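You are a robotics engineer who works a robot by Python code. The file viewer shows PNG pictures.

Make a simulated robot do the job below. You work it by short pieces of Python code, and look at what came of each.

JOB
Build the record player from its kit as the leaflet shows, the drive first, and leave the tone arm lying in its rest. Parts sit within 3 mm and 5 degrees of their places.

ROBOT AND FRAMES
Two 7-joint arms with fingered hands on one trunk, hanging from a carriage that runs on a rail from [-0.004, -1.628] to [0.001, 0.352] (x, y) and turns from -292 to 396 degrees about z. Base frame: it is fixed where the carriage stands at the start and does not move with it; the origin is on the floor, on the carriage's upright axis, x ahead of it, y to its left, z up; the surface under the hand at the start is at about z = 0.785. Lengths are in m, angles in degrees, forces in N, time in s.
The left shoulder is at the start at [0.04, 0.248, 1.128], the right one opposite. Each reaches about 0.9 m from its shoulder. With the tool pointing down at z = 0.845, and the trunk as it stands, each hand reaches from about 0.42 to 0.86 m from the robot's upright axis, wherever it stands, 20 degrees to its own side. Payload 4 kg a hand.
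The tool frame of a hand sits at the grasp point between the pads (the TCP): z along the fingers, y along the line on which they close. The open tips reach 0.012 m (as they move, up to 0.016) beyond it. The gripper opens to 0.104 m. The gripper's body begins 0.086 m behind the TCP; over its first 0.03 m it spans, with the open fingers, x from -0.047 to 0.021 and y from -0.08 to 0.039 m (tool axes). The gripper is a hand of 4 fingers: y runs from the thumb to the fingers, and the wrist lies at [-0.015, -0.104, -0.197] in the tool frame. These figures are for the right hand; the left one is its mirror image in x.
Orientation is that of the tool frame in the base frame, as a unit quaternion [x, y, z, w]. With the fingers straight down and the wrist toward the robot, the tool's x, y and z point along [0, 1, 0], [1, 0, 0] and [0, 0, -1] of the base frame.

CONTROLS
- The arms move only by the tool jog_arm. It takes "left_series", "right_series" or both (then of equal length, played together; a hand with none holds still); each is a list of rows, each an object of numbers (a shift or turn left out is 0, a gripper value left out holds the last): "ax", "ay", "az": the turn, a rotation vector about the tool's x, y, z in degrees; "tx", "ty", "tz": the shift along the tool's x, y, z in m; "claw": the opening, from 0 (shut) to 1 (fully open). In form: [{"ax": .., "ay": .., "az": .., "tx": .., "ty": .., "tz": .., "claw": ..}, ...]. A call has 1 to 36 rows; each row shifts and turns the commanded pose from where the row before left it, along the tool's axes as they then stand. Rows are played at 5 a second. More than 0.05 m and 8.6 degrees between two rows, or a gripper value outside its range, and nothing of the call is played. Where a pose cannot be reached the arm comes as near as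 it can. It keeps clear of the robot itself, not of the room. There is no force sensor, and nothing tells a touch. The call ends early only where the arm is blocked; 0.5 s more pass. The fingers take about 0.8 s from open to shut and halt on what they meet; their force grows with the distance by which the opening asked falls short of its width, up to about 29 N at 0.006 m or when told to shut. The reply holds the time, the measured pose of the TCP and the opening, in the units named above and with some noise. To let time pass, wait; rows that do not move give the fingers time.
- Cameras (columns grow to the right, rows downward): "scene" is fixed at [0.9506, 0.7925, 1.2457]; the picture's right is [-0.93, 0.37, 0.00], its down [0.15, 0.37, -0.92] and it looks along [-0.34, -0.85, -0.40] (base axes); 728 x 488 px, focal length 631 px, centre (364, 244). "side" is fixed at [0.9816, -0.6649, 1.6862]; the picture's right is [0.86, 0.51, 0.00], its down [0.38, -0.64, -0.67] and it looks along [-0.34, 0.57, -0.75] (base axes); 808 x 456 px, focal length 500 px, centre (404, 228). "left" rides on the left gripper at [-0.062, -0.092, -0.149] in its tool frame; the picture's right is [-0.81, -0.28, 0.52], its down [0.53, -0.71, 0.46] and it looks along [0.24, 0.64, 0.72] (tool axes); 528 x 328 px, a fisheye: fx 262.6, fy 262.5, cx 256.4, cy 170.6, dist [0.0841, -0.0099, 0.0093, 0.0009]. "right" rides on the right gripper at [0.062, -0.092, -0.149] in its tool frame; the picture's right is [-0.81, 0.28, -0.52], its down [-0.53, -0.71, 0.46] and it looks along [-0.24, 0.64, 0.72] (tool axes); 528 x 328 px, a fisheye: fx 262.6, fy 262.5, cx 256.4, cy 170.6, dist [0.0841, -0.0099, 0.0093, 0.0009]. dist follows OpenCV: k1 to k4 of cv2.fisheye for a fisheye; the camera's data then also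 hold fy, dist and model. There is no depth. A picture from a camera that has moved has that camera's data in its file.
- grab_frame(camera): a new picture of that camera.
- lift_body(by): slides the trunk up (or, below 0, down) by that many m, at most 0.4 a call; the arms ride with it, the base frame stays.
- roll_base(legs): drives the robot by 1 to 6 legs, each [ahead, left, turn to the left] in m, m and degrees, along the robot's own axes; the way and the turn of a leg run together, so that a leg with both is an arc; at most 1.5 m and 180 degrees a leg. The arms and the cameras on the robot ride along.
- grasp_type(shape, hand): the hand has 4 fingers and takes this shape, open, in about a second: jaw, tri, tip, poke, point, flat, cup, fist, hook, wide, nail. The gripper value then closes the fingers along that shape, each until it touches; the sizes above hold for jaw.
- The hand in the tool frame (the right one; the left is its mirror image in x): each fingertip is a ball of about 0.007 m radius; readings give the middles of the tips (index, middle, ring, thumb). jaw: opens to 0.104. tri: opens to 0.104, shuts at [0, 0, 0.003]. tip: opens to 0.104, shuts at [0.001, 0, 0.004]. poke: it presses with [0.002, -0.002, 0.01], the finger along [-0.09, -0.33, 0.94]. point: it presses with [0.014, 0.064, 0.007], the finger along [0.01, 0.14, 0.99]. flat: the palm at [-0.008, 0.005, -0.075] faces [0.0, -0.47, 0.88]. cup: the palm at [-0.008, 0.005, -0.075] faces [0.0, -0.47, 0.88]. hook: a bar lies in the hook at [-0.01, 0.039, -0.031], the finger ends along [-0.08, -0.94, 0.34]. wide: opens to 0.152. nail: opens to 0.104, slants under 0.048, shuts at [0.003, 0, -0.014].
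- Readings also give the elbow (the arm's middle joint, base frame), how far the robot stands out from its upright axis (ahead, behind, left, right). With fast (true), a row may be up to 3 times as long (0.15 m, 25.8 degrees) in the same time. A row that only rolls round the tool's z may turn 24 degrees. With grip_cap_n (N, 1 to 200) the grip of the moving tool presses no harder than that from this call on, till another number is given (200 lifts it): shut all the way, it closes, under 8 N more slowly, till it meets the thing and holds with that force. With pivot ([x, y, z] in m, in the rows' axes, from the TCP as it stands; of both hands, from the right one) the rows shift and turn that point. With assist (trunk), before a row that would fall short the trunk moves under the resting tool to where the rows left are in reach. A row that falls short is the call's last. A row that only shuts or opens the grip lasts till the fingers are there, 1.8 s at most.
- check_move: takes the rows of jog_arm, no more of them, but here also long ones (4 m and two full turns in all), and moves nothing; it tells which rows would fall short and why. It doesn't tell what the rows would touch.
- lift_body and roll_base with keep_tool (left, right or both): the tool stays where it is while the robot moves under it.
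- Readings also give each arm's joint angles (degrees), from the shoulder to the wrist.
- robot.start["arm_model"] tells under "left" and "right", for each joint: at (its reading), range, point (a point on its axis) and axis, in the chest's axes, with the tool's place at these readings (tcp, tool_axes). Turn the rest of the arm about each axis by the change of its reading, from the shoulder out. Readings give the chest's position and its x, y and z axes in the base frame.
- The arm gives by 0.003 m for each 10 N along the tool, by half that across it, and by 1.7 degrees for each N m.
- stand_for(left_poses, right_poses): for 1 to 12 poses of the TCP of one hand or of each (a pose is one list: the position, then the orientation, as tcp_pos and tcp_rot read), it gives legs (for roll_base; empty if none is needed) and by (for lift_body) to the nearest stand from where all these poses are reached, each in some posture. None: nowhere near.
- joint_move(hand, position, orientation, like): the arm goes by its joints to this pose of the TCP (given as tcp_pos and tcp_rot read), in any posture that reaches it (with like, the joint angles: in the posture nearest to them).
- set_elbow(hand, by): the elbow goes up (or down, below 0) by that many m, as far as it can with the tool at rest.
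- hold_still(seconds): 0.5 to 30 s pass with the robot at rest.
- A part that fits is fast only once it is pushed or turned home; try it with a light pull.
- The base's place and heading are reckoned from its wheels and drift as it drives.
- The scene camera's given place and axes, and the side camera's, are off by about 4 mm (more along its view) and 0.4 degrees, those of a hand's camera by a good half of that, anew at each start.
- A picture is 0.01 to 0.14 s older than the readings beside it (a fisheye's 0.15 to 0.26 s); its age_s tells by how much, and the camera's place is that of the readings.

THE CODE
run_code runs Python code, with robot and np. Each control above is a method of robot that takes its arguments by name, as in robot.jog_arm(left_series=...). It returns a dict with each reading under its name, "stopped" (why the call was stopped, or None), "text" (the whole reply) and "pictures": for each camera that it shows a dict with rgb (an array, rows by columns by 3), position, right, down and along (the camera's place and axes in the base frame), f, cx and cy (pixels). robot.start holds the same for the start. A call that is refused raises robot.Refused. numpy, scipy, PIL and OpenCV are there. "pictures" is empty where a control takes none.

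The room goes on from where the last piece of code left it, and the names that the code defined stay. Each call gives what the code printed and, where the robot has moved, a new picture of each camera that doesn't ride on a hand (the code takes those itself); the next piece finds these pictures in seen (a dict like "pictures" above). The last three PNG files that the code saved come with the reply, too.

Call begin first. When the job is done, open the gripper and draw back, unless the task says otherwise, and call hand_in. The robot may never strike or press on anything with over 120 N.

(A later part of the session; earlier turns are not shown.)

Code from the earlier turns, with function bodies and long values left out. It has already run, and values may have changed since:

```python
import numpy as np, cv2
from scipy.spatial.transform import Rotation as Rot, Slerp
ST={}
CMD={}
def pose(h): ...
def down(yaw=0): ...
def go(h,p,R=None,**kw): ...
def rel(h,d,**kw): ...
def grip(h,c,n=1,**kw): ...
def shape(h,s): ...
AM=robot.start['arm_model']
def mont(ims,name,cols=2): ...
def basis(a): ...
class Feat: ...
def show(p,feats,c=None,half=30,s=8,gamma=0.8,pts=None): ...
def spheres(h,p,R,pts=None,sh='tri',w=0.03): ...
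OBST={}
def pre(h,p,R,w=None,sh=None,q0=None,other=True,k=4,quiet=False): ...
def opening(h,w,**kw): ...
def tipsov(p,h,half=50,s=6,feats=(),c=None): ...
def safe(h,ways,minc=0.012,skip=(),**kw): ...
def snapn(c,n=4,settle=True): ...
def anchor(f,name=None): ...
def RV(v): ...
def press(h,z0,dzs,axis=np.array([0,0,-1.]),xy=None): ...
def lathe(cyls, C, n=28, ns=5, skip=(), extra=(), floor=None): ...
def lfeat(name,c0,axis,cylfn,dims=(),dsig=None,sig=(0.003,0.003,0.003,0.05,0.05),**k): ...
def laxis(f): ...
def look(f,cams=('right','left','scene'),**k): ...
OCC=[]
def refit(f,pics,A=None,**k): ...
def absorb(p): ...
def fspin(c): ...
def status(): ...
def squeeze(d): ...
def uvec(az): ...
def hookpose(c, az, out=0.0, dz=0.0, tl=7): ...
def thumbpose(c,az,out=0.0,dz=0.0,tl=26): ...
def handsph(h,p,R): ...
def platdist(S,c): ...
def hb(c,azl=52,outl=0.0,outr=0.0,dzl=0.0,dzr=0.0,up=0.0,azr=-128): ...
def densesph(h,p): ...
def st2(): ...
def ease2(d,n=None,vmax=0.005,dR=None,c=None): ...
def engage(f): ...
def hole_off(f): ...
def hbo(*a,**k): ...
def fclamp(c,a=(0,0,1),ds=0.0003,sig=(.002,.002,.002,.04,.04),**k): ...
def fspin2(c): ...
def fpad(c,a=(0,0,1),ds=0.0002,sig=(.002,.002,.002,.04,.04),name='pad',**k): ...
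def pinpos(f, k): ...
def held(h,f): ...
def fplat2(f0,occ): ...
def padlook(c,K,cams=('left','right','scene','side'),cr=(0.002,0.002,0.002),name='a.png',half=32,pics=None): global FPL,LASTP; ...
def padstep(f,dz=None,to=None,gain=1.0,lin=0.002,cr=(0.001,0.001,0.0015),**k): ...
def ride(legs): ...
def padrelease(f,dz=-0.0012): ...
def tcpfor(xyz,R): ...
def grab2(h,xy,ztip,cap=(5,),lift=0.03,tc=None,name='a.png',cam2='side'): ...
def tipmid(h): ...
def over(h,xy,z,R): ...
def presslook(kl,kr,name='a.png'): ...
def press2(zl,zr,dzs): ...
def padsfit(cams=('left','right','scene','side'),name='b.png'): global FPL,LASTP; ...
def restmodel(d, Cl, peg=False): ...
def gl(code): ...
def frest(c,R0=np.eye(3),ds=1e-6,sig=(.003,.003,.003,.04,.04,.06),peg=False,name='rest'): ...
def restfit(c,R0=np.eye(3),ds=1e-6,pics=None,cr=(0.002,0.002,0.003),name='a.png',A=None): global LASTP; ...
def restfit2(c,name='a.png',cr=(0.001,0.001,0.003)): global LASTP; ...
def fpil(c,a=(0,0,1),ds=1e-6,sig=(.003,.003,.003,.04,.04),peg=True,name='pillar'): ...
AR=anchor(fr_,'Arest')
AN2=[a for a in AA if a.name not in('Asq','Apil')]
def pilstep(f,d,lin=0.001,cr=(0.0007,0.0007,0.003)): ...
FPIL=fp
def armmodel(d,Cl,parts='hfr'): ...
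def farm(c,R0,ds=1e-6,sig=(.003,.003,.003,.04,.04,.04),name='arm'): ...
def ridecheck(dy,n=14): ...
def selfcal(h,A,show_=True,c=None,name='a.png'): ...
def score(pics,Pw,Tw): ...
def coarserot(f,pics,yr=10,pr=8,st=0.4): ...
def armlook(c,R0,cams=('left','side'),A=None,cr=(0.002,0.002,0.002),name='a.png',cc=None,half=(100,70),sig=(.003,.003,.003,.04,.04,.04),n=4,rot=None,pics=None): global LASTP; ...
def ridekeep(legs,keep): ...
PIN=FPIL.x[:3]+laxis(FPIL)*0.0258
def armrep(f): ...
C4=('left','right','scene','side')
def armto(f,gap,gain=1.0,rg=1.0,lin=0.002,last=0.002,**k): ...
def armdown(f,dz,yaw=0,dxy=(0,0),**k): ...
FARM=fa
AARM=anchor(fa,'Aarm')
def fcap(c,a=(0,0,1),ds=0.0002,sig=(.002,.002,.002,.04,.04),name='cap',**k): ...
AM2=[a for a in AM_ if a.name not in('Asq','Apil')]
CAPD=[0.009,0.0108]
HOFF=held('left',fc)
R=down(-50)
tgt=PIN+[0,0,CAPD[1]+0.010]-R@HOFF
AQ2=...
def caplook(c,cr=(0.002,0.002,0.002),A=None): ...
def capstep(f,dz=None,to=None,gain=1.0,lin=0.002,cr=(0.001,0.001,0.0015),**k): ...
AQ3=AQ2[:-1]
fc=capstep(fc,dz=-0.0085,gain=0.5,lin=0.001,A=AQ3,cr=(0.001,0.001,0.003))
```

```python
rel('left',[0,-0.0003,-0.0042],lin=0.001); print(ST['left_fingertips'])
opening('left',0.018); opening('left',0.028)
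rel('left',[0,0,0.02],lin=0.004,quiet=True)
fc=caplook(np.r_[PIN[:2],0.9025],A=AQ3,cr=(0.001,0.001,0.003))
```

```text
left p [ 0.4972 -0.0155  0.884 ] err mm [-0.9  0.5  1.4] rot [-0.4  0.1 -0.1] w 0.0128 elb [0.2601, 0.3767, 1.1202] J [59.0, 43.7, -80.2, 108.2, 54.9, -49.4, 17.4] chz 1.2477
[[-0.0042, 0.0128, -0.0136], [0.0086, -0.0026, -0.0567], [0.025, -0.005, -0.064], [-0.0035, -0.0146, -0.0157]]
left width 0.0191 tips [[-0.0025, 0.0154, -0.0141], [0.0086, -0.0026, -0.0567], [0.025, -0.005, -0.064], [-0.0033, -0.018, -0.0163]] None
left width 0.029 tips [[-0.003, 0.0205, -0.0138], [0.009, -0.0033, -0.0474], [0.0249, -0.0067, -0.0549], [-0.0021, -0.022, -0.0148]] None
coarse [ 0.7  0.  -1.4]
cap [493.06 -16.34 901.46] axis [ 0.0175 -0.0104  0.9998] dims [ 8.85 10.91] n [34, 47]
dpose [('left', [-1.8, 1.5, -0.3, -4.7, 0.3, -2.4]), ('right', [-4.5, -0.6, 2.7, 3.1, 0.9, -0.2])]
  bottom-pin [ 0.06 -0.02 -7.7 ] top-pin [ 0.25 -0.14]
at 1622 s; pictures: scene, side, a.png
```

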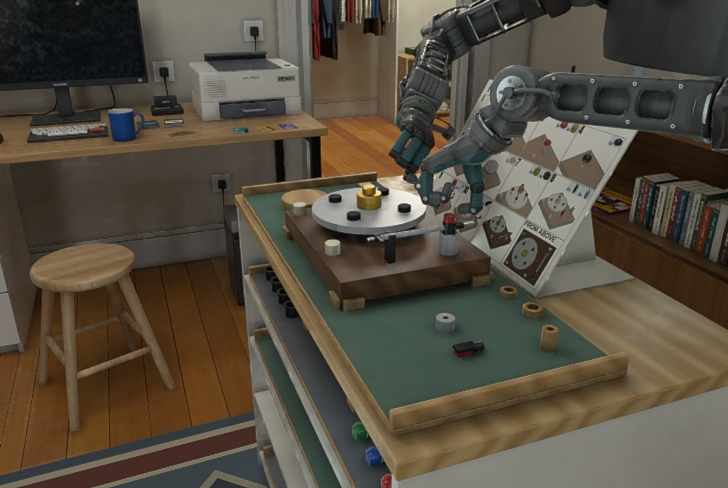

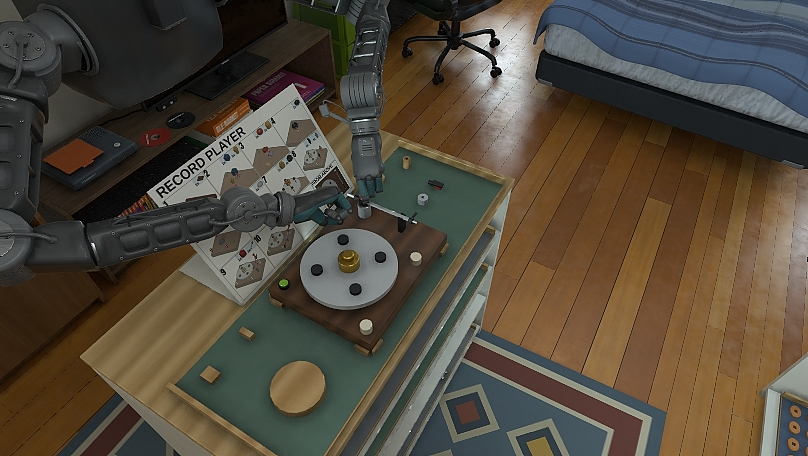

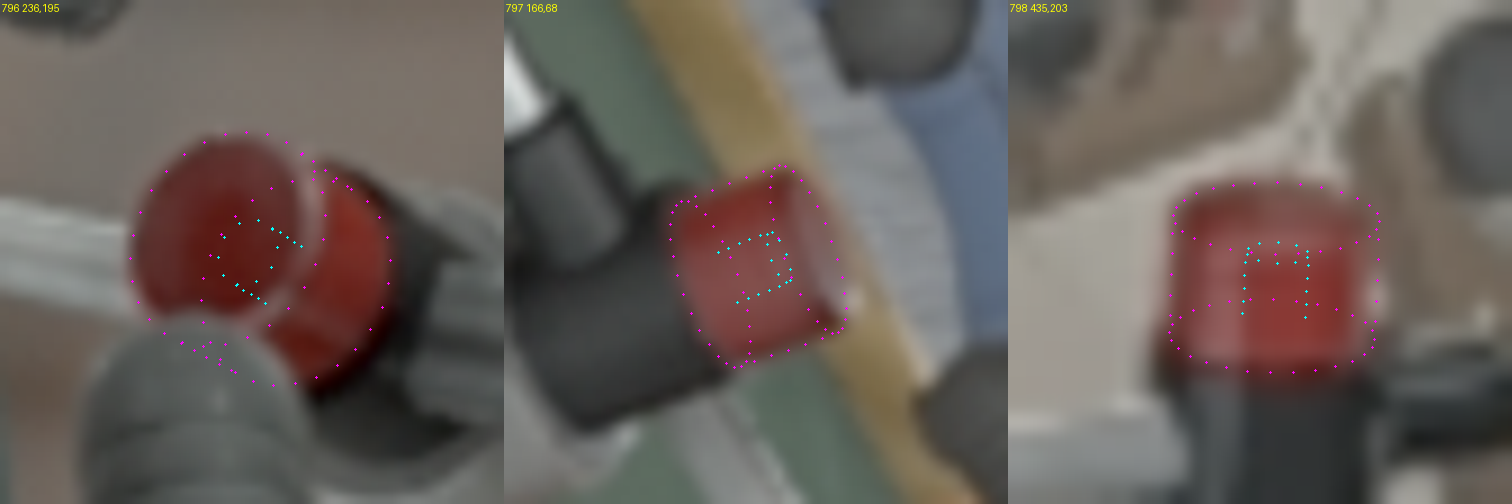

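```python
OBST['cap']=(PIN[0],PIN[1],0.009,0.89,0.902)
absorb(LASTP[0]); R=down(-50)
safe('left',[([0.495,-0.014,0.94],R),([0.495,0.04,0.965],R)],minc=0.005,lin=0.015)
pre('left',*CMD['left'],w=0.1,sh='tip')
shape('left','tip'); grip('left',0.1,n=4); grip('left',0,n=3,grip_cap_n=8)
safe('left',[(over('left',PIN[:2],0.95,R),R),(over('left',PIN[:2],0.920,R),R,0.006)],minc=0.002,lin=0.015)
P=[snapn(c,2,settle=(i==0)) for i,c in enumerate(('left','right','scene'))]
mont([tipsov(p,'left',36 if p['cam']!='scene' else 24,6.6 if p['cam']!='scene' else 10,feats=[fc],c=fc.x[:3]) for p in P],'a.png',3)
```

```text
path left ikerr 0.0000 [ 65.  54. -75. 116.  67. -55.  12.] cap 16, pillarpin 21, hub 25, tube5 28
left p [0.4964 0.039  0.9664] err mm [ 1.4 -1.   1.4] rot [ 0.  -0.1 -0.1] w 0.029 elb [0.2361, 0.416, 1.1646] J [65.7, 53.7, -75.7, 115.6, 67.6, -54.6, 11.8] chz 1.2454
pre left [ 66.  54. -76. 116.  68. -55.  12.] err 0.0000 0.0 | cap 59, pillarpin 65, tube7 66, tube6 66
left tip 0.0961 [[-0.0003, 0.0587, 0.0013], [0.009, -0.0033, -0.0474], [0.0249, -0.0067, -0.0549], [-0.0014, -0.0586, 0.0021]] None
left width 0.0115 tips [[-0.0011, 0.0124, 0.0042], [0.0087, -0.0029, -0.0463], [0.0249, -0.0067, -0.0549], [0.0002, -0.0127, 0.0026]] None
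left width 0.0 tips [[-0.0025, 0.0051, 0.0034], [0.009, -0.0028, -0.0524], [0.025, -0.0067, -0.0609], [-0.0004, -0.0056, 0.003]] None
path left ikerr 0.0000 [ 63.  45. -79. 112.  58. -53.  19.] cap 7, pillarpin 10, hub 18, tube4 21
left p [ 0.494  -0.0174  0.921 ] err mm [-0.1 -1.9  1. ] rot [ 0.  -0.1 -0.2] w 0.0 elb [0.2623, 0.3781, 1.1313] J [62.0, 44.4, -78.4, 111.5, 57.4, -53.8, 18.5] chz 1.2454
at 1631 s; pictures: scene, side, a.png
```

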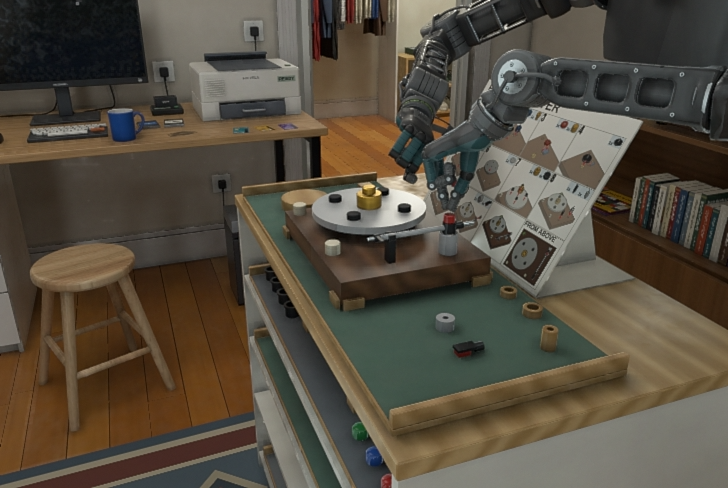

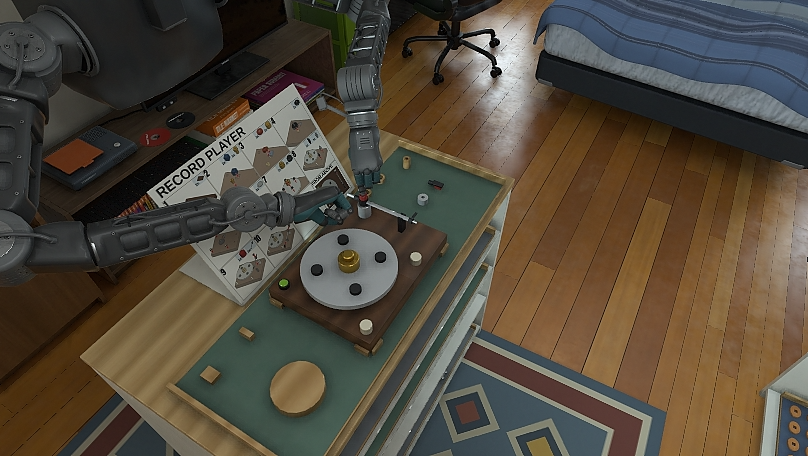

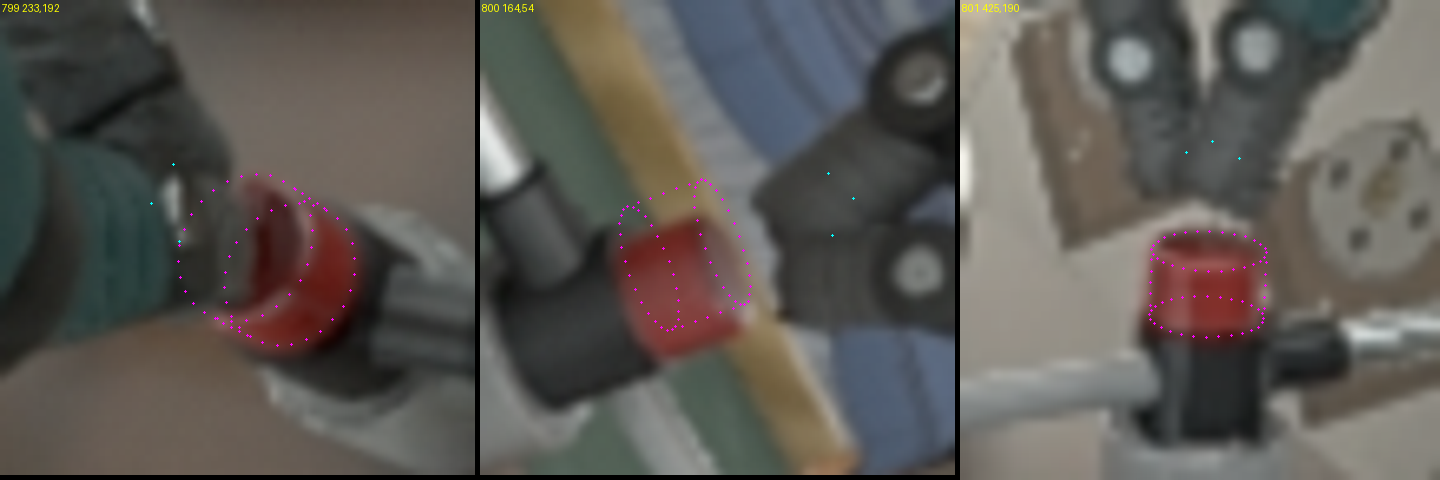

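```python
press('left',0.914,(0,0.002,0.004,0.006,0.008,0.009))
go('left',np.r_[CMD['left'][0][:2],0.918],lin=0.003,quiet=True); go('left',np.r_[CMD['left'][0][:2],0.94],lin=0.01,quiet=True)
fc=caplook(fc.x[:3],A=AQ3,cr=(0.001,0.001,0.002))
```

```text
dz 0.0 err [-0.1 -1.3  2.2] fk [ 0.7 -1.7  0.3] rot [ 0.  -0.1 -0.2] tips [[-2.5, 5.1, 3.4], [9.3, -2.6, -60.0], [-0.9, -4.0, 3.5]] w 0.0
dz 2.0 err [ 0.4 -1.3  4.1] fk [ 1.5 -0.9  2. ] rot [ 0.  -0.1 -0.2] tips [[-2.5, 5.1, 3.4], [9.3, -2.6, -60.0], [0.1, -5.3, 3.1]] w 0.0
dz 4.0 err [ 1.  -2.7  6.1] fk [ 0.8 -1.8  3.5] rot [ 0.1 -0.2 -0.2] tips [[-2.5, 5.1, 3.4], [9.3, -2.6, -60.0], [0.1, -5.3, 3.1]] w 0.0
dz 6.0 err [ 1.  -2.7  8.1] fk [ 1.8 -1.2  6.2] rot [ 0.1 -0.2 -0.2] tips [[-2.5, 5.1, 3.4], [9.3, -2.6, -60.0], [0.1, -5.3, 3.1]] w 0.0
dz 8.0 err [ 1.3 -2.8 10.1] fk [ 2.4 -1.3  8.8] rot [ 0.1 -0.2 -0.2] tips [[-2.5, 5.1, 3.4], [9.3, -2.6, -60.0], [0.1, -5.3, 3.1]] w 0.0
dz 9.0 err [ 1.5 -2.8 11.1] fk [ 2.4 -1.1  9.8] rot [ 0.1 -0.2 -0.2] tips [[-2.5, 5.1, 3.4], [9.3, -2.6, -60.0], [0.1, -5.3, 3.1]] w 0.0
coarse [-0.7  0.7  1.4]
cap [492.7  -15.79 902.64] axis [-0.0185 -0.0051  0.9998] dims [ 8.87 11.09] n [50, 41]
dpose [('left', [0.7, -0.1, 0.8, 2.5, -0.1, -3.2]), ('right', [-4.8, -0.8, 3.1, 2.6, 1.8, 0.4])]
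  bottom-pin [ 0.1   0.47 -6.71] top-pin [-0.11  0.42]
at 1640 s; pictures: scene, side, a.png
```

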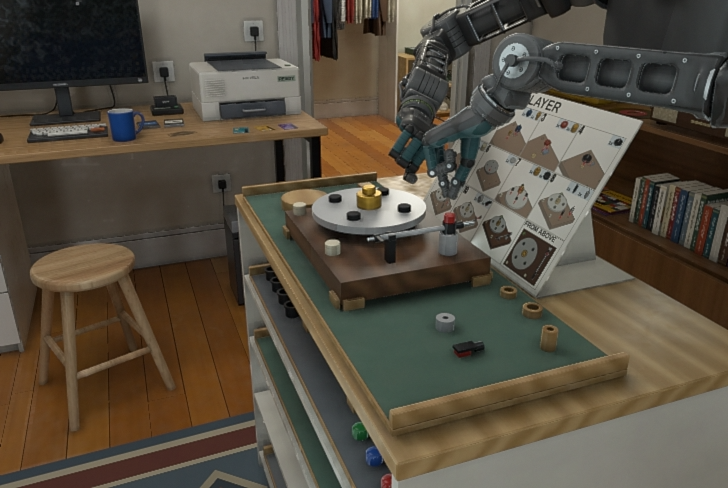

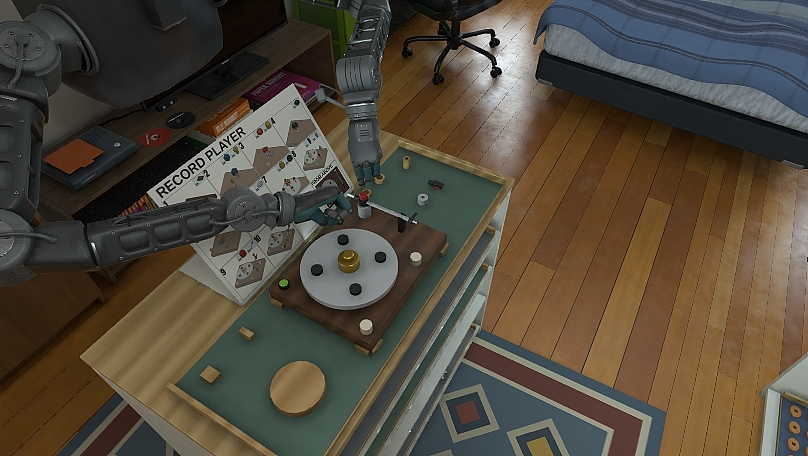

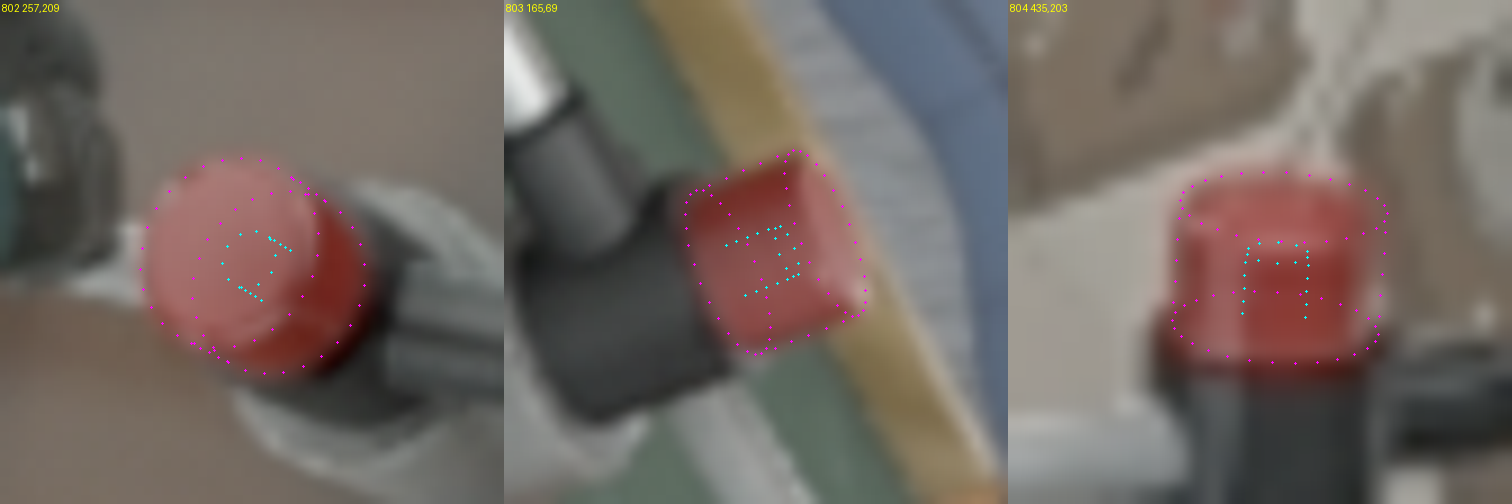

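```python
absorb(LASTP[0])
opening('left',0.032)
go('left',over('left',PIN[:2],0.9035,CMD['left'][1]),lin=0.006,quiet=True)
grip('left',0,n=4,grip_cap_n=2.5)
z0=CMD['left'][0].copy(); IM=[]
for dz in (0,0.002,0.004):
    go('left',z0+[0,0,dz],lin=0.001,quiet=True); pr_=snapn('right',3); pr_['dpose']=LASTP[1]['dpose']; print(dz,np.round((pose('left')[0]-CMD['left'][0])*1000,1),ST['left_width'])
    IM.append(show(pr_,[fc],c=PIN,half=30,s=8,gamma=0.6))
opening('left',0.02); opening('left',0.032)
go('left',z0+[0,0,0.05],lin=0.01,quiet=True)
mont(IM,'a.png',3)
```

```text
left width 0.0315 tips [[-0.0001, 0.0234, 0.0038], [0.0083, -0.0043, -0.0463], [0.0256, -0.0067, -0.0559], [0.0004, -0.024, 0.0029]] None
left width 0.0134 tips [[0.0001, 0.0123, 0.004], [0.0078, -0.0027, -0.0519], [0.0248, -0.0065, -0.0585], [0.0004, -0.0163, 0.0024]] None
0 [ 1.  -0.6  0.9] 0.0134
0.002 [ 0.4 -0.4  0.2] 0.0133
0.004 [ 0.  -1.6 -1.7] 0.0133
left width 0.0211 tips [[-0.0006, 0.0182, 0.0038], [0.0084, -0.0039, -0.0482], [0.0251, -0.0069, -0.0542], [-0.0008, -0.0189, 0.0036]] None
left width 0.0315 tips [[-0.0013, 0.0238, 0.0041], [0.0088, -0.0038, -0.0464], [0.0251, -0.0069, -0.0542], [0.0007, -0.0242, 0.0034]] None
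at 1653 s; pictures: scene, side, a.png
```

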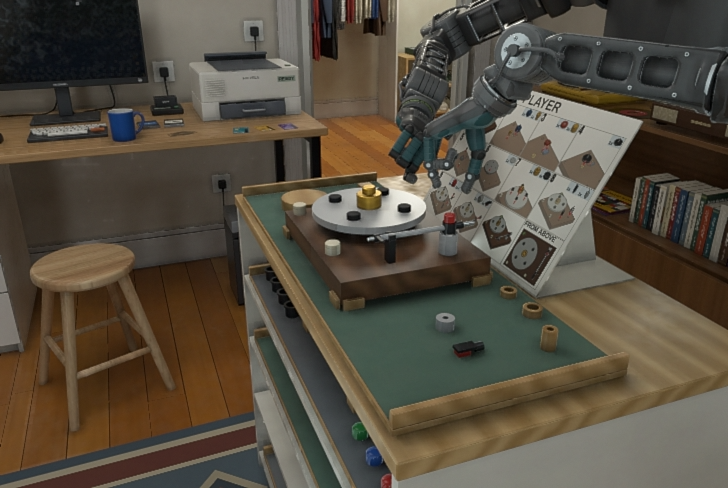

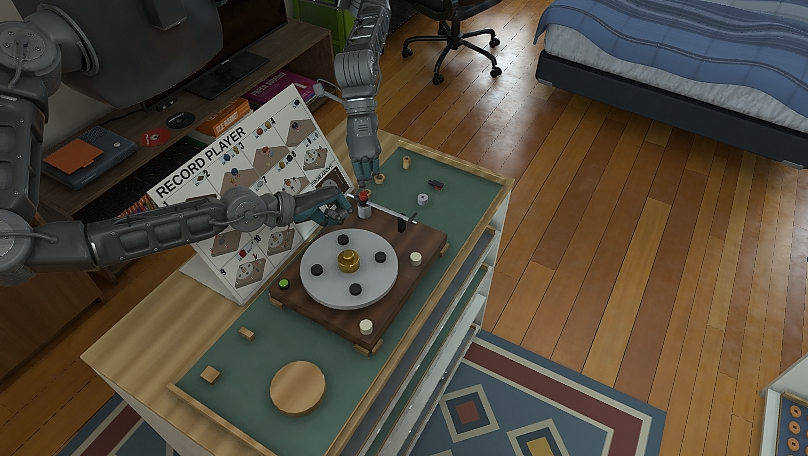

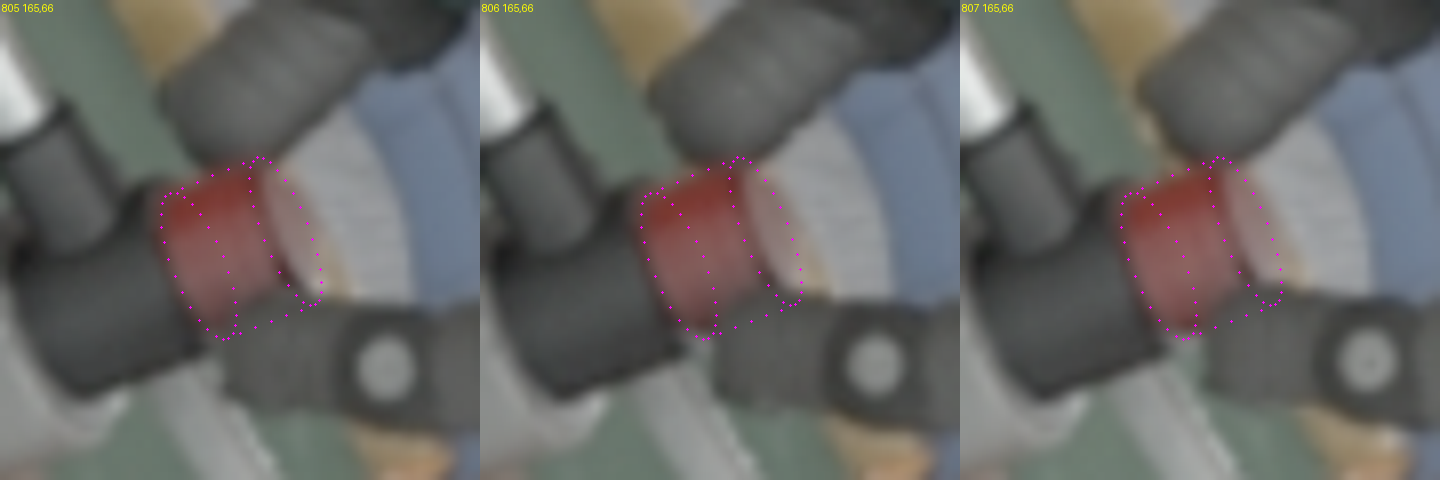

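```python
safe('left',[([0.52,0.07,0.965],None)],minc=0.01,lin=0.02)
_sph=spheres
def spheres(h,p,R,pts=None,sh='tri',w=0.03):
    S=_sph(h,p,R,pts,sh,w)
    if sh=='tip':
        sx=1 if h=='right' else -1; L=np.array([[-0.009*sx,y,z] for y,z in((0.028,-0.03),(0.014,-0.028),(0,-0.03))]); S=np.r_[np.c_[p+L@R.T,np.full(3,0.010)],S]
    return S
TC=np.array([0,-0.001,0.0035])
AX=FARM.x[:3].copy(); AX[:2]=PIN[:2]; print(AX)
def cwpose(alpha,phi,case,c):
    a,ph=np.radians([alpha,phi]); u=np.array([0,np.sin(ph),np.cos(ph)]); tdir=np.array([-1.,0,0])
    U=tdir*np.cos(a)+u*np.sin(a); xt=(tdir-U*np.cos(a))/np.sin(a)*(1 if case=='C' else -1); zt=-U; R=np.c_[xt,np.cross(zt,xt),zt]
    return np.asarray(c)-R@TC,R
lo,hi=np.array(AM['left']['range']).T
OBsave=dict(OBST)
for k in ('tube0','tube1'): OBST.pop(k)
for case,als,phs in (('C',(45,55),(20,40,55,70,85)),('R',(45,75,90),(-60,-30,0,30))):
  for al in als:
    for ph in phs:
        out=[]
        for xx in (0.4348,0.461):
            p_,R_=cwpose(al,ph,case,[xx,AX[1],AX[2]]); s,c_=pre('left',p_,R_,w=0.026,sh='tip',other=False,quiet=True)
            out.append('%s e%.3f %s'%(np.round(s[0]).astype(int).tolist(),s[1],','.join('%s %.0f'%(a,b*1000) for a,b in sorted(c_.items(),key=lambda t:t[1])[:2])))
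        print(case,al,ph,' | '.join(out))
```

```text
path left ikerr 0.0000 [ 65.  55. -73. 111.  73. -54.   4.] cap 43, pillarpin 47, hub 53, other 55
left p [0.5216 0.0694 0.9645] err mm [ 1.6 -0.6 -0.5] rot [-0.1 -0.2 -0. ] w 0.0315 elb [0.2323, 0.4243, 1.168] J [65.1, 55.3, -74.2, 110.8, 72.8, -53.2, 3.8] chz 1.2483
[ 0.4928 -0.0162  0.8821]
C 45 20 [16, 17, -60, 118, -22, -112, 163] e0.000 leaf -46,plinth 28 | [19, 16, -59, 115, -20, -110, 162] e0.000 leaf -49,tube2 10
C 45 40 [0, 15, -43, 126, -18, -94, 160] e0.000 leaf -53,plinth 22 | [4, 14, -42, 122, -15, -94, 160] e0.000 leaf -43,tube2 9
C 45 55 [-23, -16, -20, 129, 161, 74, -51] e0.000 leaf -41,plinth 16 | [-11, 1, -25, 125, -11, -80, 146] e0.000 leaf -44,tube2 8
C 45 70 [90, 39, -144, 127, 161, 49, 97] e0.010 leaf -35,plinth 11 | [92, 37, -144, 123, 161, 45, 100] e0.010 leaf -27,plinth 3
C 45 85 [81, 48, -130, 127, -10, -41, -92] e0.000 leaf -35,plinth 7 | [83, 46, -130, 123, -7, -38, -91] e0.000 leaf -17,plinth -5
C 55 20 [29, 24, -66, 120, 2, -112, 169] e0.005 leaf -47,plinth 28 | [33, 23, -67, 115, 5, -112, 169] e0.002 leaf -25,tube2 10
C 55 40 [5, 17, -41, 126, -4, -99, 155] e0.000 leaf -51,plinth 22 | [10, 17, -41, 122, -1, -99, 156] e0.000 leaf -36,tube2 8
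C 55 55 [-8, 10, -27, 128, 2, -87, 145] e0.000 leaf -37,plinth 16 | [-2, 12, -28, 124, 6, -87, 148] e0.000 leaf -42,tube2 8
C 55 70 [-15, 4, -15, 128, 16, -78, 137] e0.000 leaf -36,plinth 10 | [-9, 7, -17, 124, 18, -77, 140] e0.000 leaf -21,plinth 5
C 55 85 [-17, 8, -11, 125, 35, -67, 135] e0.000 leaf -11,plinth 6 | [-12, 11, -13, 121, 37, -66, 139] e0.000 plinth -6,leaf 1
R 45 -60 [79, 15, -113, 112, 39, -92, -17] e0.000 leaf -21,plinth 14 | [79, 15, -112, 109, 39, -89, -20] e0.000 leaf 2,tube2 8
R 45 -30 [67, 37, -101, 125, 23, -71, -14] e0.000 leaf -26,plinth 25 | [68, 36, -100, 121, 25, -68, -17] e0.000 leaf -3,tube2 9
R 45 0 [44, 54, -82, 128, 11, -38, -10] e0.000 leaf -15,tube2 32 | [46, 52, -82, 124, 16, -36, -12] e0.000 leaf -22,tube2 10
R 45 30 [10, 54, -52, 120, 33, -2, -32] e0.000 leaf -12,plinth 27 | [17, 53, -57, 117, 36, 0, -32] e0.000 leaf -7,tube2 9
R 75 -60 [77, 10, -104, 94, 63, -97, -13] e0.000 plinth 13,tube2 28 | [77, 9, -103, 89, 63, -95, -17] e0.000 tube2 8,pillar 11
R 75 -30 [72, 31, -94, 111, 60, -74, -15] e0.000 plinth 25,tube2 27 | [72, 30, -93, 106, 62, -73, -18] e0.000 tube2 9,cap 11
R 75 0 [60, 49, -85, 117, 67, -44, -28] e0.000 tube2 27,cap 28 | [61, 47, -84, 112, 71, -44, -33] e0.000 cap 9,tube2 10
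R 75 30 [22, 51, -50, 111, 106, -34, -78] e0.000 leaf 27,plinth 27 | [24, 47, -49, 106, 107, -38, -79] e0.000 tube2 9,cap 10
R 90 -60 [75, 8, -99, 84, 71, -100, -12] e0.000 plinth 12,tube2 19 | [75, 7, -99, 78, 71, -99, -16] e0.000 tube2 8,hub 10
R 90 -30 [71, 28, -90, 101, 74, -78, -17] e0.000 tube2 18,cap 19 | [71, 26, -89, 95, 75, -78, -21] e0.000 cap 2,tube2 8
R 90 0 [58, 45, -78, 107, 86, -55, -37] e0.000 cap 17,tube2 18 | [58, 42, -76, 102, 88, -56, -40] e0.000 cap 3,pillarpin 6
R 90 30 [28, 45, -50, 101, 113, -51, -74] e0.000 tube2 18,cap 18 | [31, 42, -49, 95, 113, -54, -75] e0.000 cap 2,pillarpin 8
at 1654 s; pictures: scene, side
```

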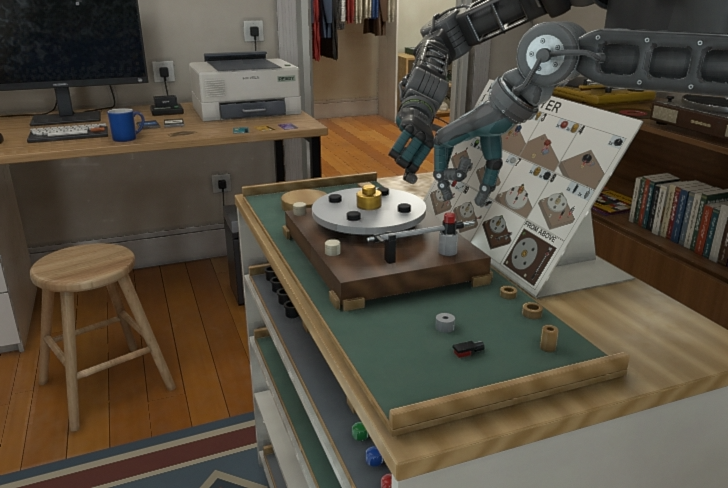

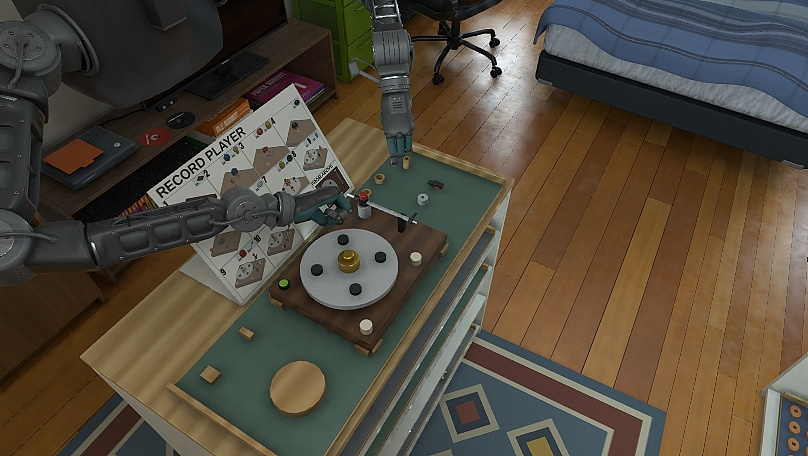

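```python
OBST.update(OBsave); R=down(-45)
safe('left',[([0.62,0.11,0.95],R),([0.6795,0.105,0.86],R)],minc=0.015,lin=0.025)
p1=snapn('left',4)
safe('left',[([0.65,0.19,0.85],R)],minc=0.015,lin=0.025); p2=snapn('left',4)
safe('left',[([0.60,0.20,0.86],down(-100))],minc=0.015,lin=0.025,ang=5); p3=snapn('left',4)
safe('left',[([0.60,0.19,0.86],down(10))],minc=0.015,lin=0.025,ang=5); p4=snapn('left',4)
ps=snapn('scene',4); pd=snapn('side',4); HP=[p1,p2,p3,p4]
mont([show(p1,[],c=[0.5705,0.1258,0.808],half=30,s=7,gamma=0.6)]+[show(p,[],c=[0.573,0.193,0.802],half=42,s=5,gamma=0.5) for p in HP]+[show(ps,[],c=[0.573,0.193,0.802],half=24,s=8.75,gamma=0.5)],'a.png',3)
```

```text
path left ikerr 0.0000 [ 63.  33. -73.  63.  83. -46. -24.] mat 53, plinth 55, table 63, cw 84
left p [0.6788 0.1037 0.8587] err mm [-0.7 -1.3 -1.3] rot [-0.   0.4 -0.2] w 0.0315 elb [0.2978, 0.322, 1.121] J [62.9, 33.1, -73.2, 63.1, 83.7, -46.4, -23.7] chz 1.2455
path left ikerr 0.0000 [ 59.  44. -70.  69.  89. -46. -32.] mat 43, head 50, table 53, plinth 66
left p [0.6488 0.1895 0.8495] err mm [-1.2 -0.5 -0.5] rot [0.1 0.1 0. ] w 0.0315 elb [0.2611, 0.3795, 1.1249] J [58.6, 44.3, -70.6, 69.1, 89.3, -45.9, -31.5] chz 1.2468
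path left ikerr 0.0000 [ 62.  36. -66.  51. 106. -82. -94.] head 42, mat 45, table 55, cw 56
left p [0.6016 0.2006 0.8609] err mm [1.6 0.6 0.9] rot [ 0.1  0.1 -0.1] w 0.0315 elb [0.295, 0.3415, 1.1255] J [61.6, 35.7, -65.9, 50.4, 105.7, -81.6, -94.5] chz 1.2507
path left ikerr 0.0000 [ 44.  48. -60.  97.  30. -65.  59.] head 42, mat 53, cw 57, table 63
left p [0.6002 0.1895 0.8615] err mm [ 0.2 -0.5  1.5] rot [ 0.2 -0.3  0.3] w 0.0315 elb [0.2251, 0.4034, 1.1133] J [51.8, 50.5, -69.7, 97.4, 32.0, -63.4, 64.2] chz 1.2471
at 1668 s; pictures: scene, side, a.png
```

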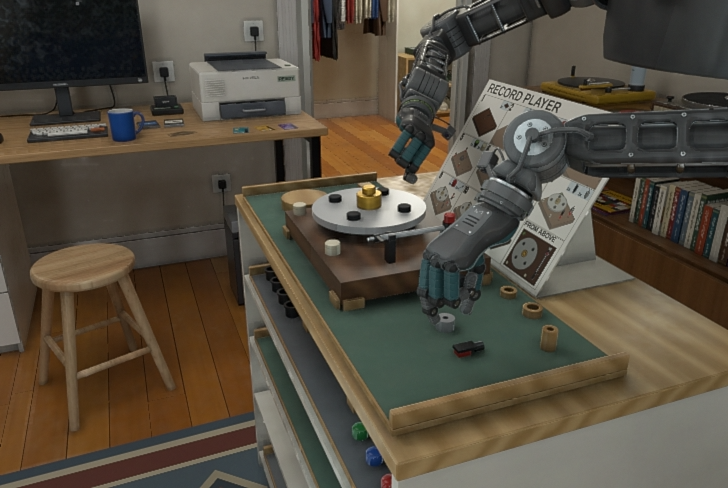

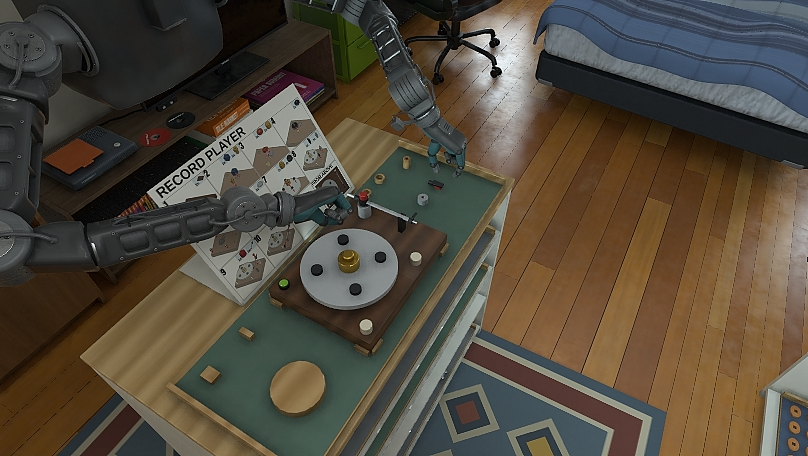

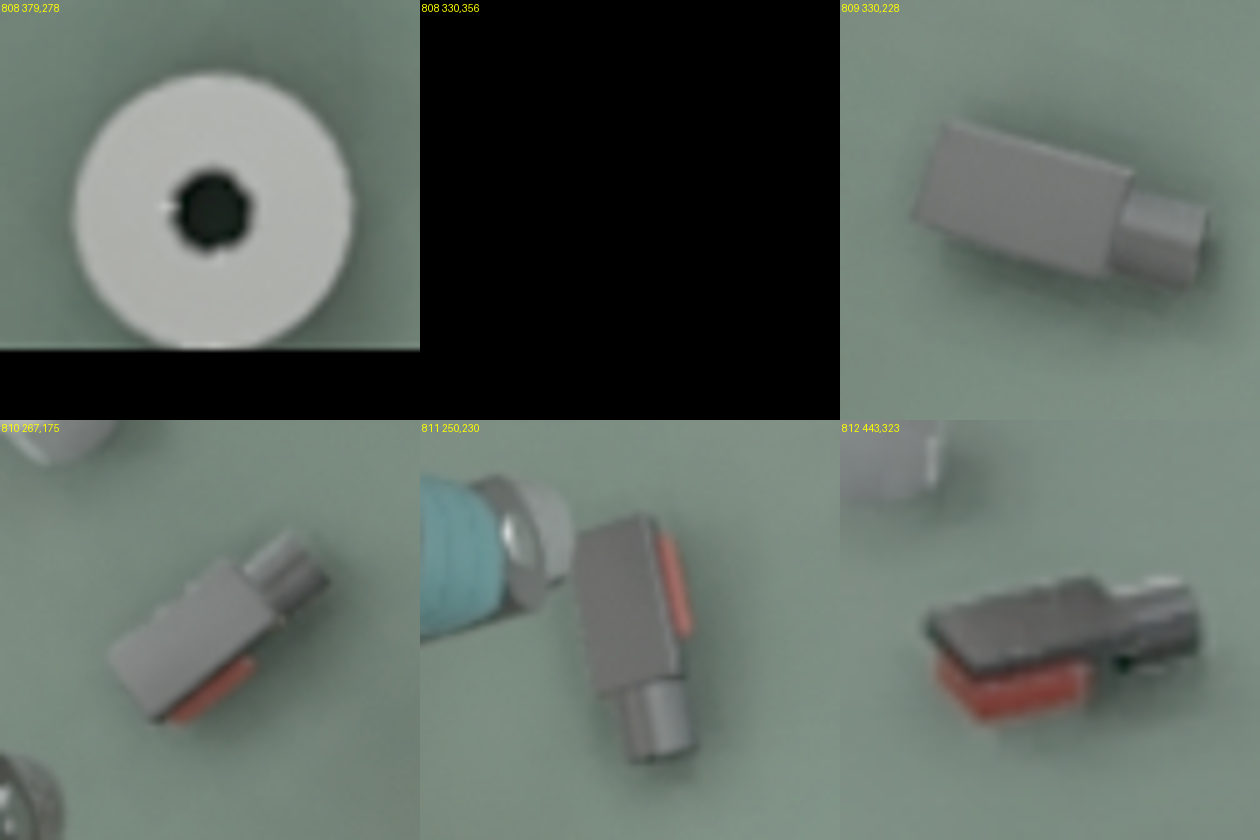

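```python
CWD=[0.013,0.0155,0.00385]
def fcw(c,a=(0,0,1),ds=1e-6,sig=(.003,.003,.003,.04,.04),name='cw'):
    # c: centre of the ring; a: its axis
    B=basis(a)
    def fn(x,C):
        R=B@RV([x[3],x[4],0]); Cl=R.T@(C-x[:3]); s=1 if (B.T@(C-c0))[2]>0 else -1
        Pl,Tl=lathe([(x[5],-x[6]/2,x[6]/2)],Cl,extra=[(x[7],s*x[6]/2)],ns=4); return x[:3]+Pl@R.T,Tl@R.T
    c0=np.array(c,float); f=Feat(name,np.r_[c,0,0,CWD],fn,sig=np.r_[sig,[ds]*3]); f.B=B; return f
OCC[:]=[]; AM3=[a for a in AM2 if 'cw' not in a.name]+[AR,AARM]
fw=fcw([0.5705,0.1258,0.7955+0.00775],ds=0.0005,sig=(.002,.002,.001,.005,.005))
refit(fw,[p1,p3,p4,ps,pd],A=AM3,half=30,name='b.png')
ocw=OBST.pop('cw'); OBST['head']=(0.583,0.193,0.011,0.79,0.807); OBST['head2']=(0.563,0.193,0.011,0.79,0.807)
def tpose(c,yaw,t):  # t>0: leaning to the ring-finger side
    R=down(yaw)@Rot.from_rotvec([0,-t,0],degrees=True).as_matrix(); return np.asarray(c)-R@TC,R
print(tpose([0,0,0],-90,30)[1][:,2])
for yaw in (0,-30,-60,-90):
    for t in (35,40):
        print(yaw,t,end=' '); pre('left',*tpose([0.5705,0.1258,0.7955+0.009],yaw,t),w=0.036,sh='tip')
for yaw in (-60,-90):
    for t in (-55,-50,-15):
        print(yaw,t,end=' '); pre('left',*tpose([0.60,0.11,0.7955+0.013],yaw,t),w=0.036,sh='tip')
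```

```text
cw [570.59 125.92 803.26] axis [-0.001  -0.0008  1.    ] dims [13.1  15.27  3.76] n [39, 65, 60, 52, 62]
dpose [('left', [-0.7, 0.4, -0.2, 2.9, 2.0, -1.0]), ('left', [0.6, -0.0, 0.5, 1.0, -2.0, 3.4]), ('left', [-0.4, 0.3, 0.3, -1.0, -1.7, 1.1])]
[-0.5   -0.    -0.866]
0 35 pre left [ 41.  54. -70.  90.  66. -21.  45.] err 0.0000 0.0 | mat 1, head 9, head2 10, table 11
0 40 pre left [ 33.  52. -59.  88.  79. -22.  29.] err 0.0000 0.0 | mat 1, head 6, head2 7, table 11
-30 35 pre left [ 31.  35. -35.  69.  91. -59. -21.] err 0.0000 0.0 | mat 1, table 11, head 15, head2 23
-30 40 pre left [ 31.  32. -31.  64.  93. -63. -24.] err 0.0000 0.0 | mat 1, table 11, head 13, head2 21
-60 35 pre left [ 49.  19. -34.  34.  87. -86. -55.] err 0.0000 0.0 | mat 1, table 11, head2 14, head 19
-60 40 pre left [ 58.  12. -29.  12.  82. -90. -63.] err 0.0007 0.3 | mat 1, table 11, head2 13, head 18
-90 35 pre left [ 63.   8. -37.  10.  75. -97. -83.] err 0.0160 6.8 | mat 1, table 11, head 15, head2 19
-90 40 pre left [ 62.   8. -38.  10.  76. -98. -80.] err 0.0225 9.6 | mat 1, table 11, head 14, head2 19
-60 -55 pre left [ 53.  45. -94.  98. -17. -43.  30.] err 0.0000 0.0 | mat 5, plinth 13, table 15, ring 19
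-60 -50 pre left [ 55.  46. -93.  98. -10. -40.  27.] err 0.0000 0.0 | mat 5, table 15, plinth 18, ring 30
-60 -15 pre left [ 54.  45. -78.  87.  65. -36. -23.] err 0.0000 0.0 | mat 5, table 15, plinth 29, head 38
-90 -55 pre left [ 50.  53. -87.  92. -18.  -3.  15.] err 0.0000 0.0 | mat 5, tube 8, table 15, plinth 27
-90 -50 pre left [  62.   52. -100.   92.  -12.   -2.   19.] err 0.0000 0.0 | mat 5, table 15, tube 16, plinth 27
-90 -15 pre left [ 42.  36. -51.  74.  84. -59. -79.] err 0.0000 0.0 | mat 5, table 15, plinth 28, head 33
at 1668 s; pictures: b.png
```

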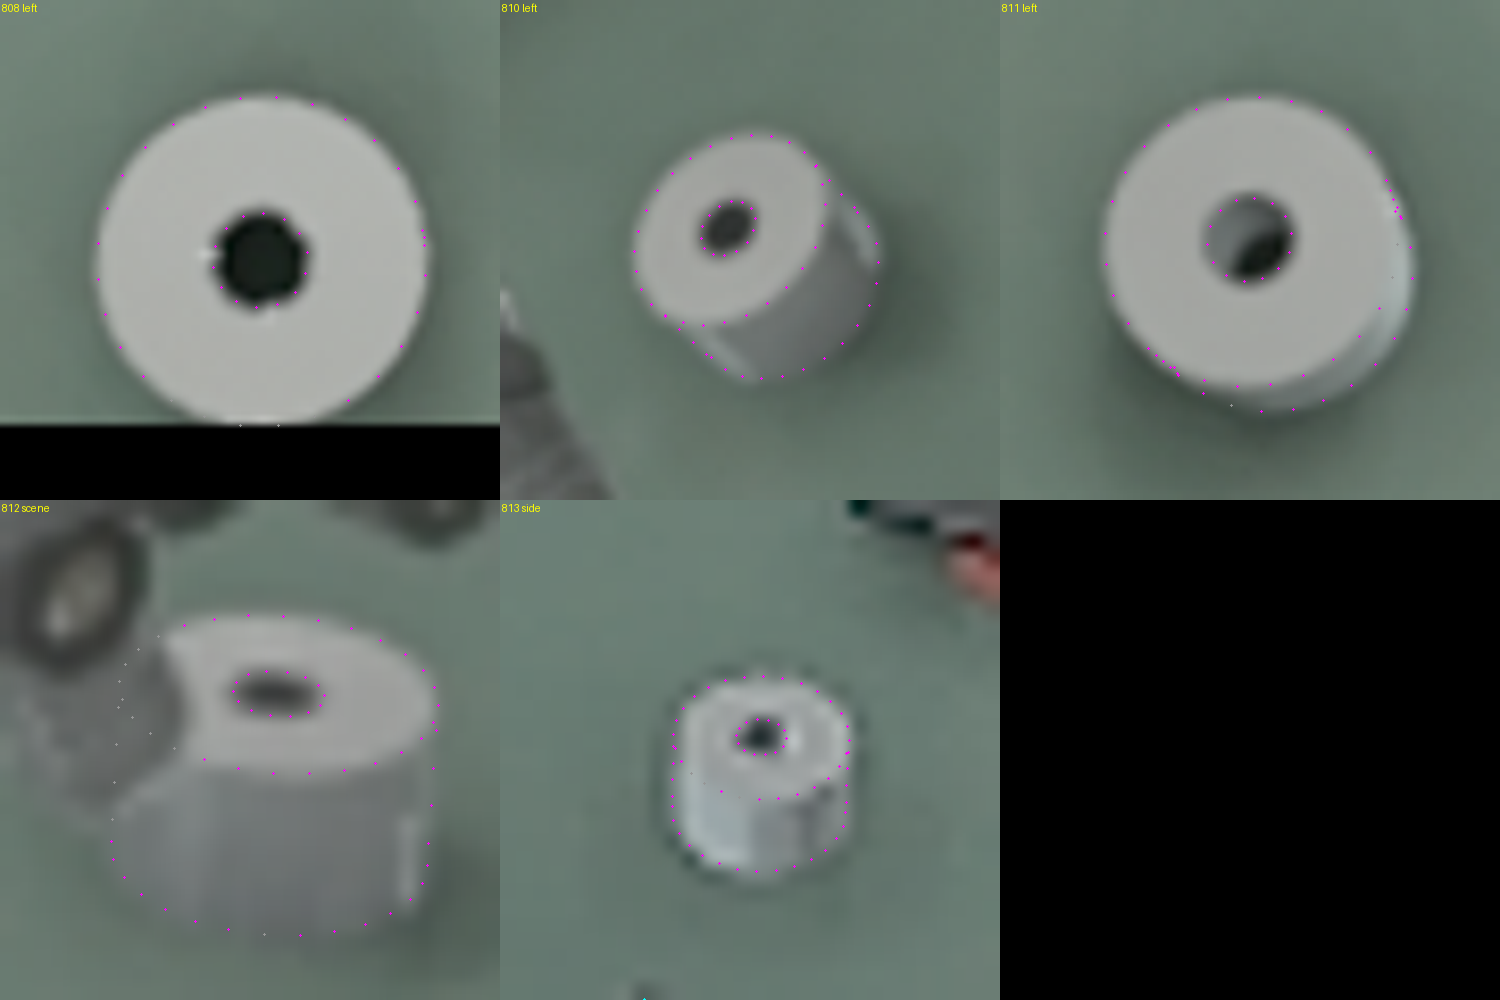

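```python
CWD=[0.0131,0.0153,0.00376]; CW0=fw.x[:3].copy()
for yaw in (-55,-65,-75):
    for c in ([0.62,0.13],[0.65,0.14]):
        print(yaw,c,end=' '); pre('left',*tpose([c[0],c[1],0.7955+0.013],yaw,-52),w=0.036,sh='tip',k=5)
opening('left',0.038)
p_,R_=tpose([CW0[0],CW0[1],0.7955+0.0095],-20,38)
safe('left',[(p_+[0,0,0.075],R_),(p_+[0,0,0.028],R_,0.01)],minc=0.01,lin=0.02,ang=5)
fw=fcw(CW0,sig=(.002,.002,.0005,.003,.003)); ACW=anchor(fcw(CW0),'Acw')
p=selfcal('left',[ACW]+AM3,c=CW0)
```

```text
-55 [0.62, 0.13] pre left [ 55.  44. -93.  95. -11. -43.  30.] err 0.0000 0.0 | mat 5, table 15, ring 21, head 24, plinth 29
-55 [0.65, 0.14] pre left [ 57.  42. -93.  89.  -9. -39.  29.] err 0.0000 0.0 | mat 5, table 15, ring 23, head 29, head2 37
-65 [0.62, 0.13] pre left [ 55.  48. -92.  95. -12. -31.  26.] err 0.0000 0.0 | mat 5, table 15, ring 20, head 20, head2 28
-65 [0.65, 0.14] pre left [ 57.  46. -92.  88. -10. -27.  25.] err 0.0000 0.0 | mat 5, table 15, ring 23, head 26, head2 32
-75 [0.62, 0.13] pre left [ 55.  50. -92.  93. -13. -18.  21.] err 0.0000 0.0 | mat 5, table 15, head 18, tube 24, head2 25
-75 [0.65, 0.14] pre left [ 58.  48. -93.  86. -11. -14.  21.] err 0.0000 0.0 | mat 5, tube 10, table 15, head 22, head2 31
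left width 0.0368 tips [[0.0, 0.0269, 0.0041], [0.0088, -0.0038, -0.0464], [0.0251, -0.0069, -0.0542], [-0.0001, -0.027, 0.0034]] None
path left ikerr 0.0000 [ 38.  48. -55.  79. 104. -41.  -8.] mat 29, head 30, head2 34, table 39
left p [0.5712 0.1274 0.8356] err mm [-1.1 -0.2 -0.2] rot [ 0.1 -0.3  0.2] w 0.0368 elb [0.2005, 0.4027, 1.0839] J [40.6, 49.3, -58.9, 79.0, 106.4, -39.1, -8.5] chz 1.2481
left dpose [-0.4  0.5  0.2  2.7 -3.3  1.2] [('Acw', 28), ('Aplinth', 60), ('Arest', 68), ('Aarm', 133)]
at 1673 s; pictures: scene, side, a.png
```

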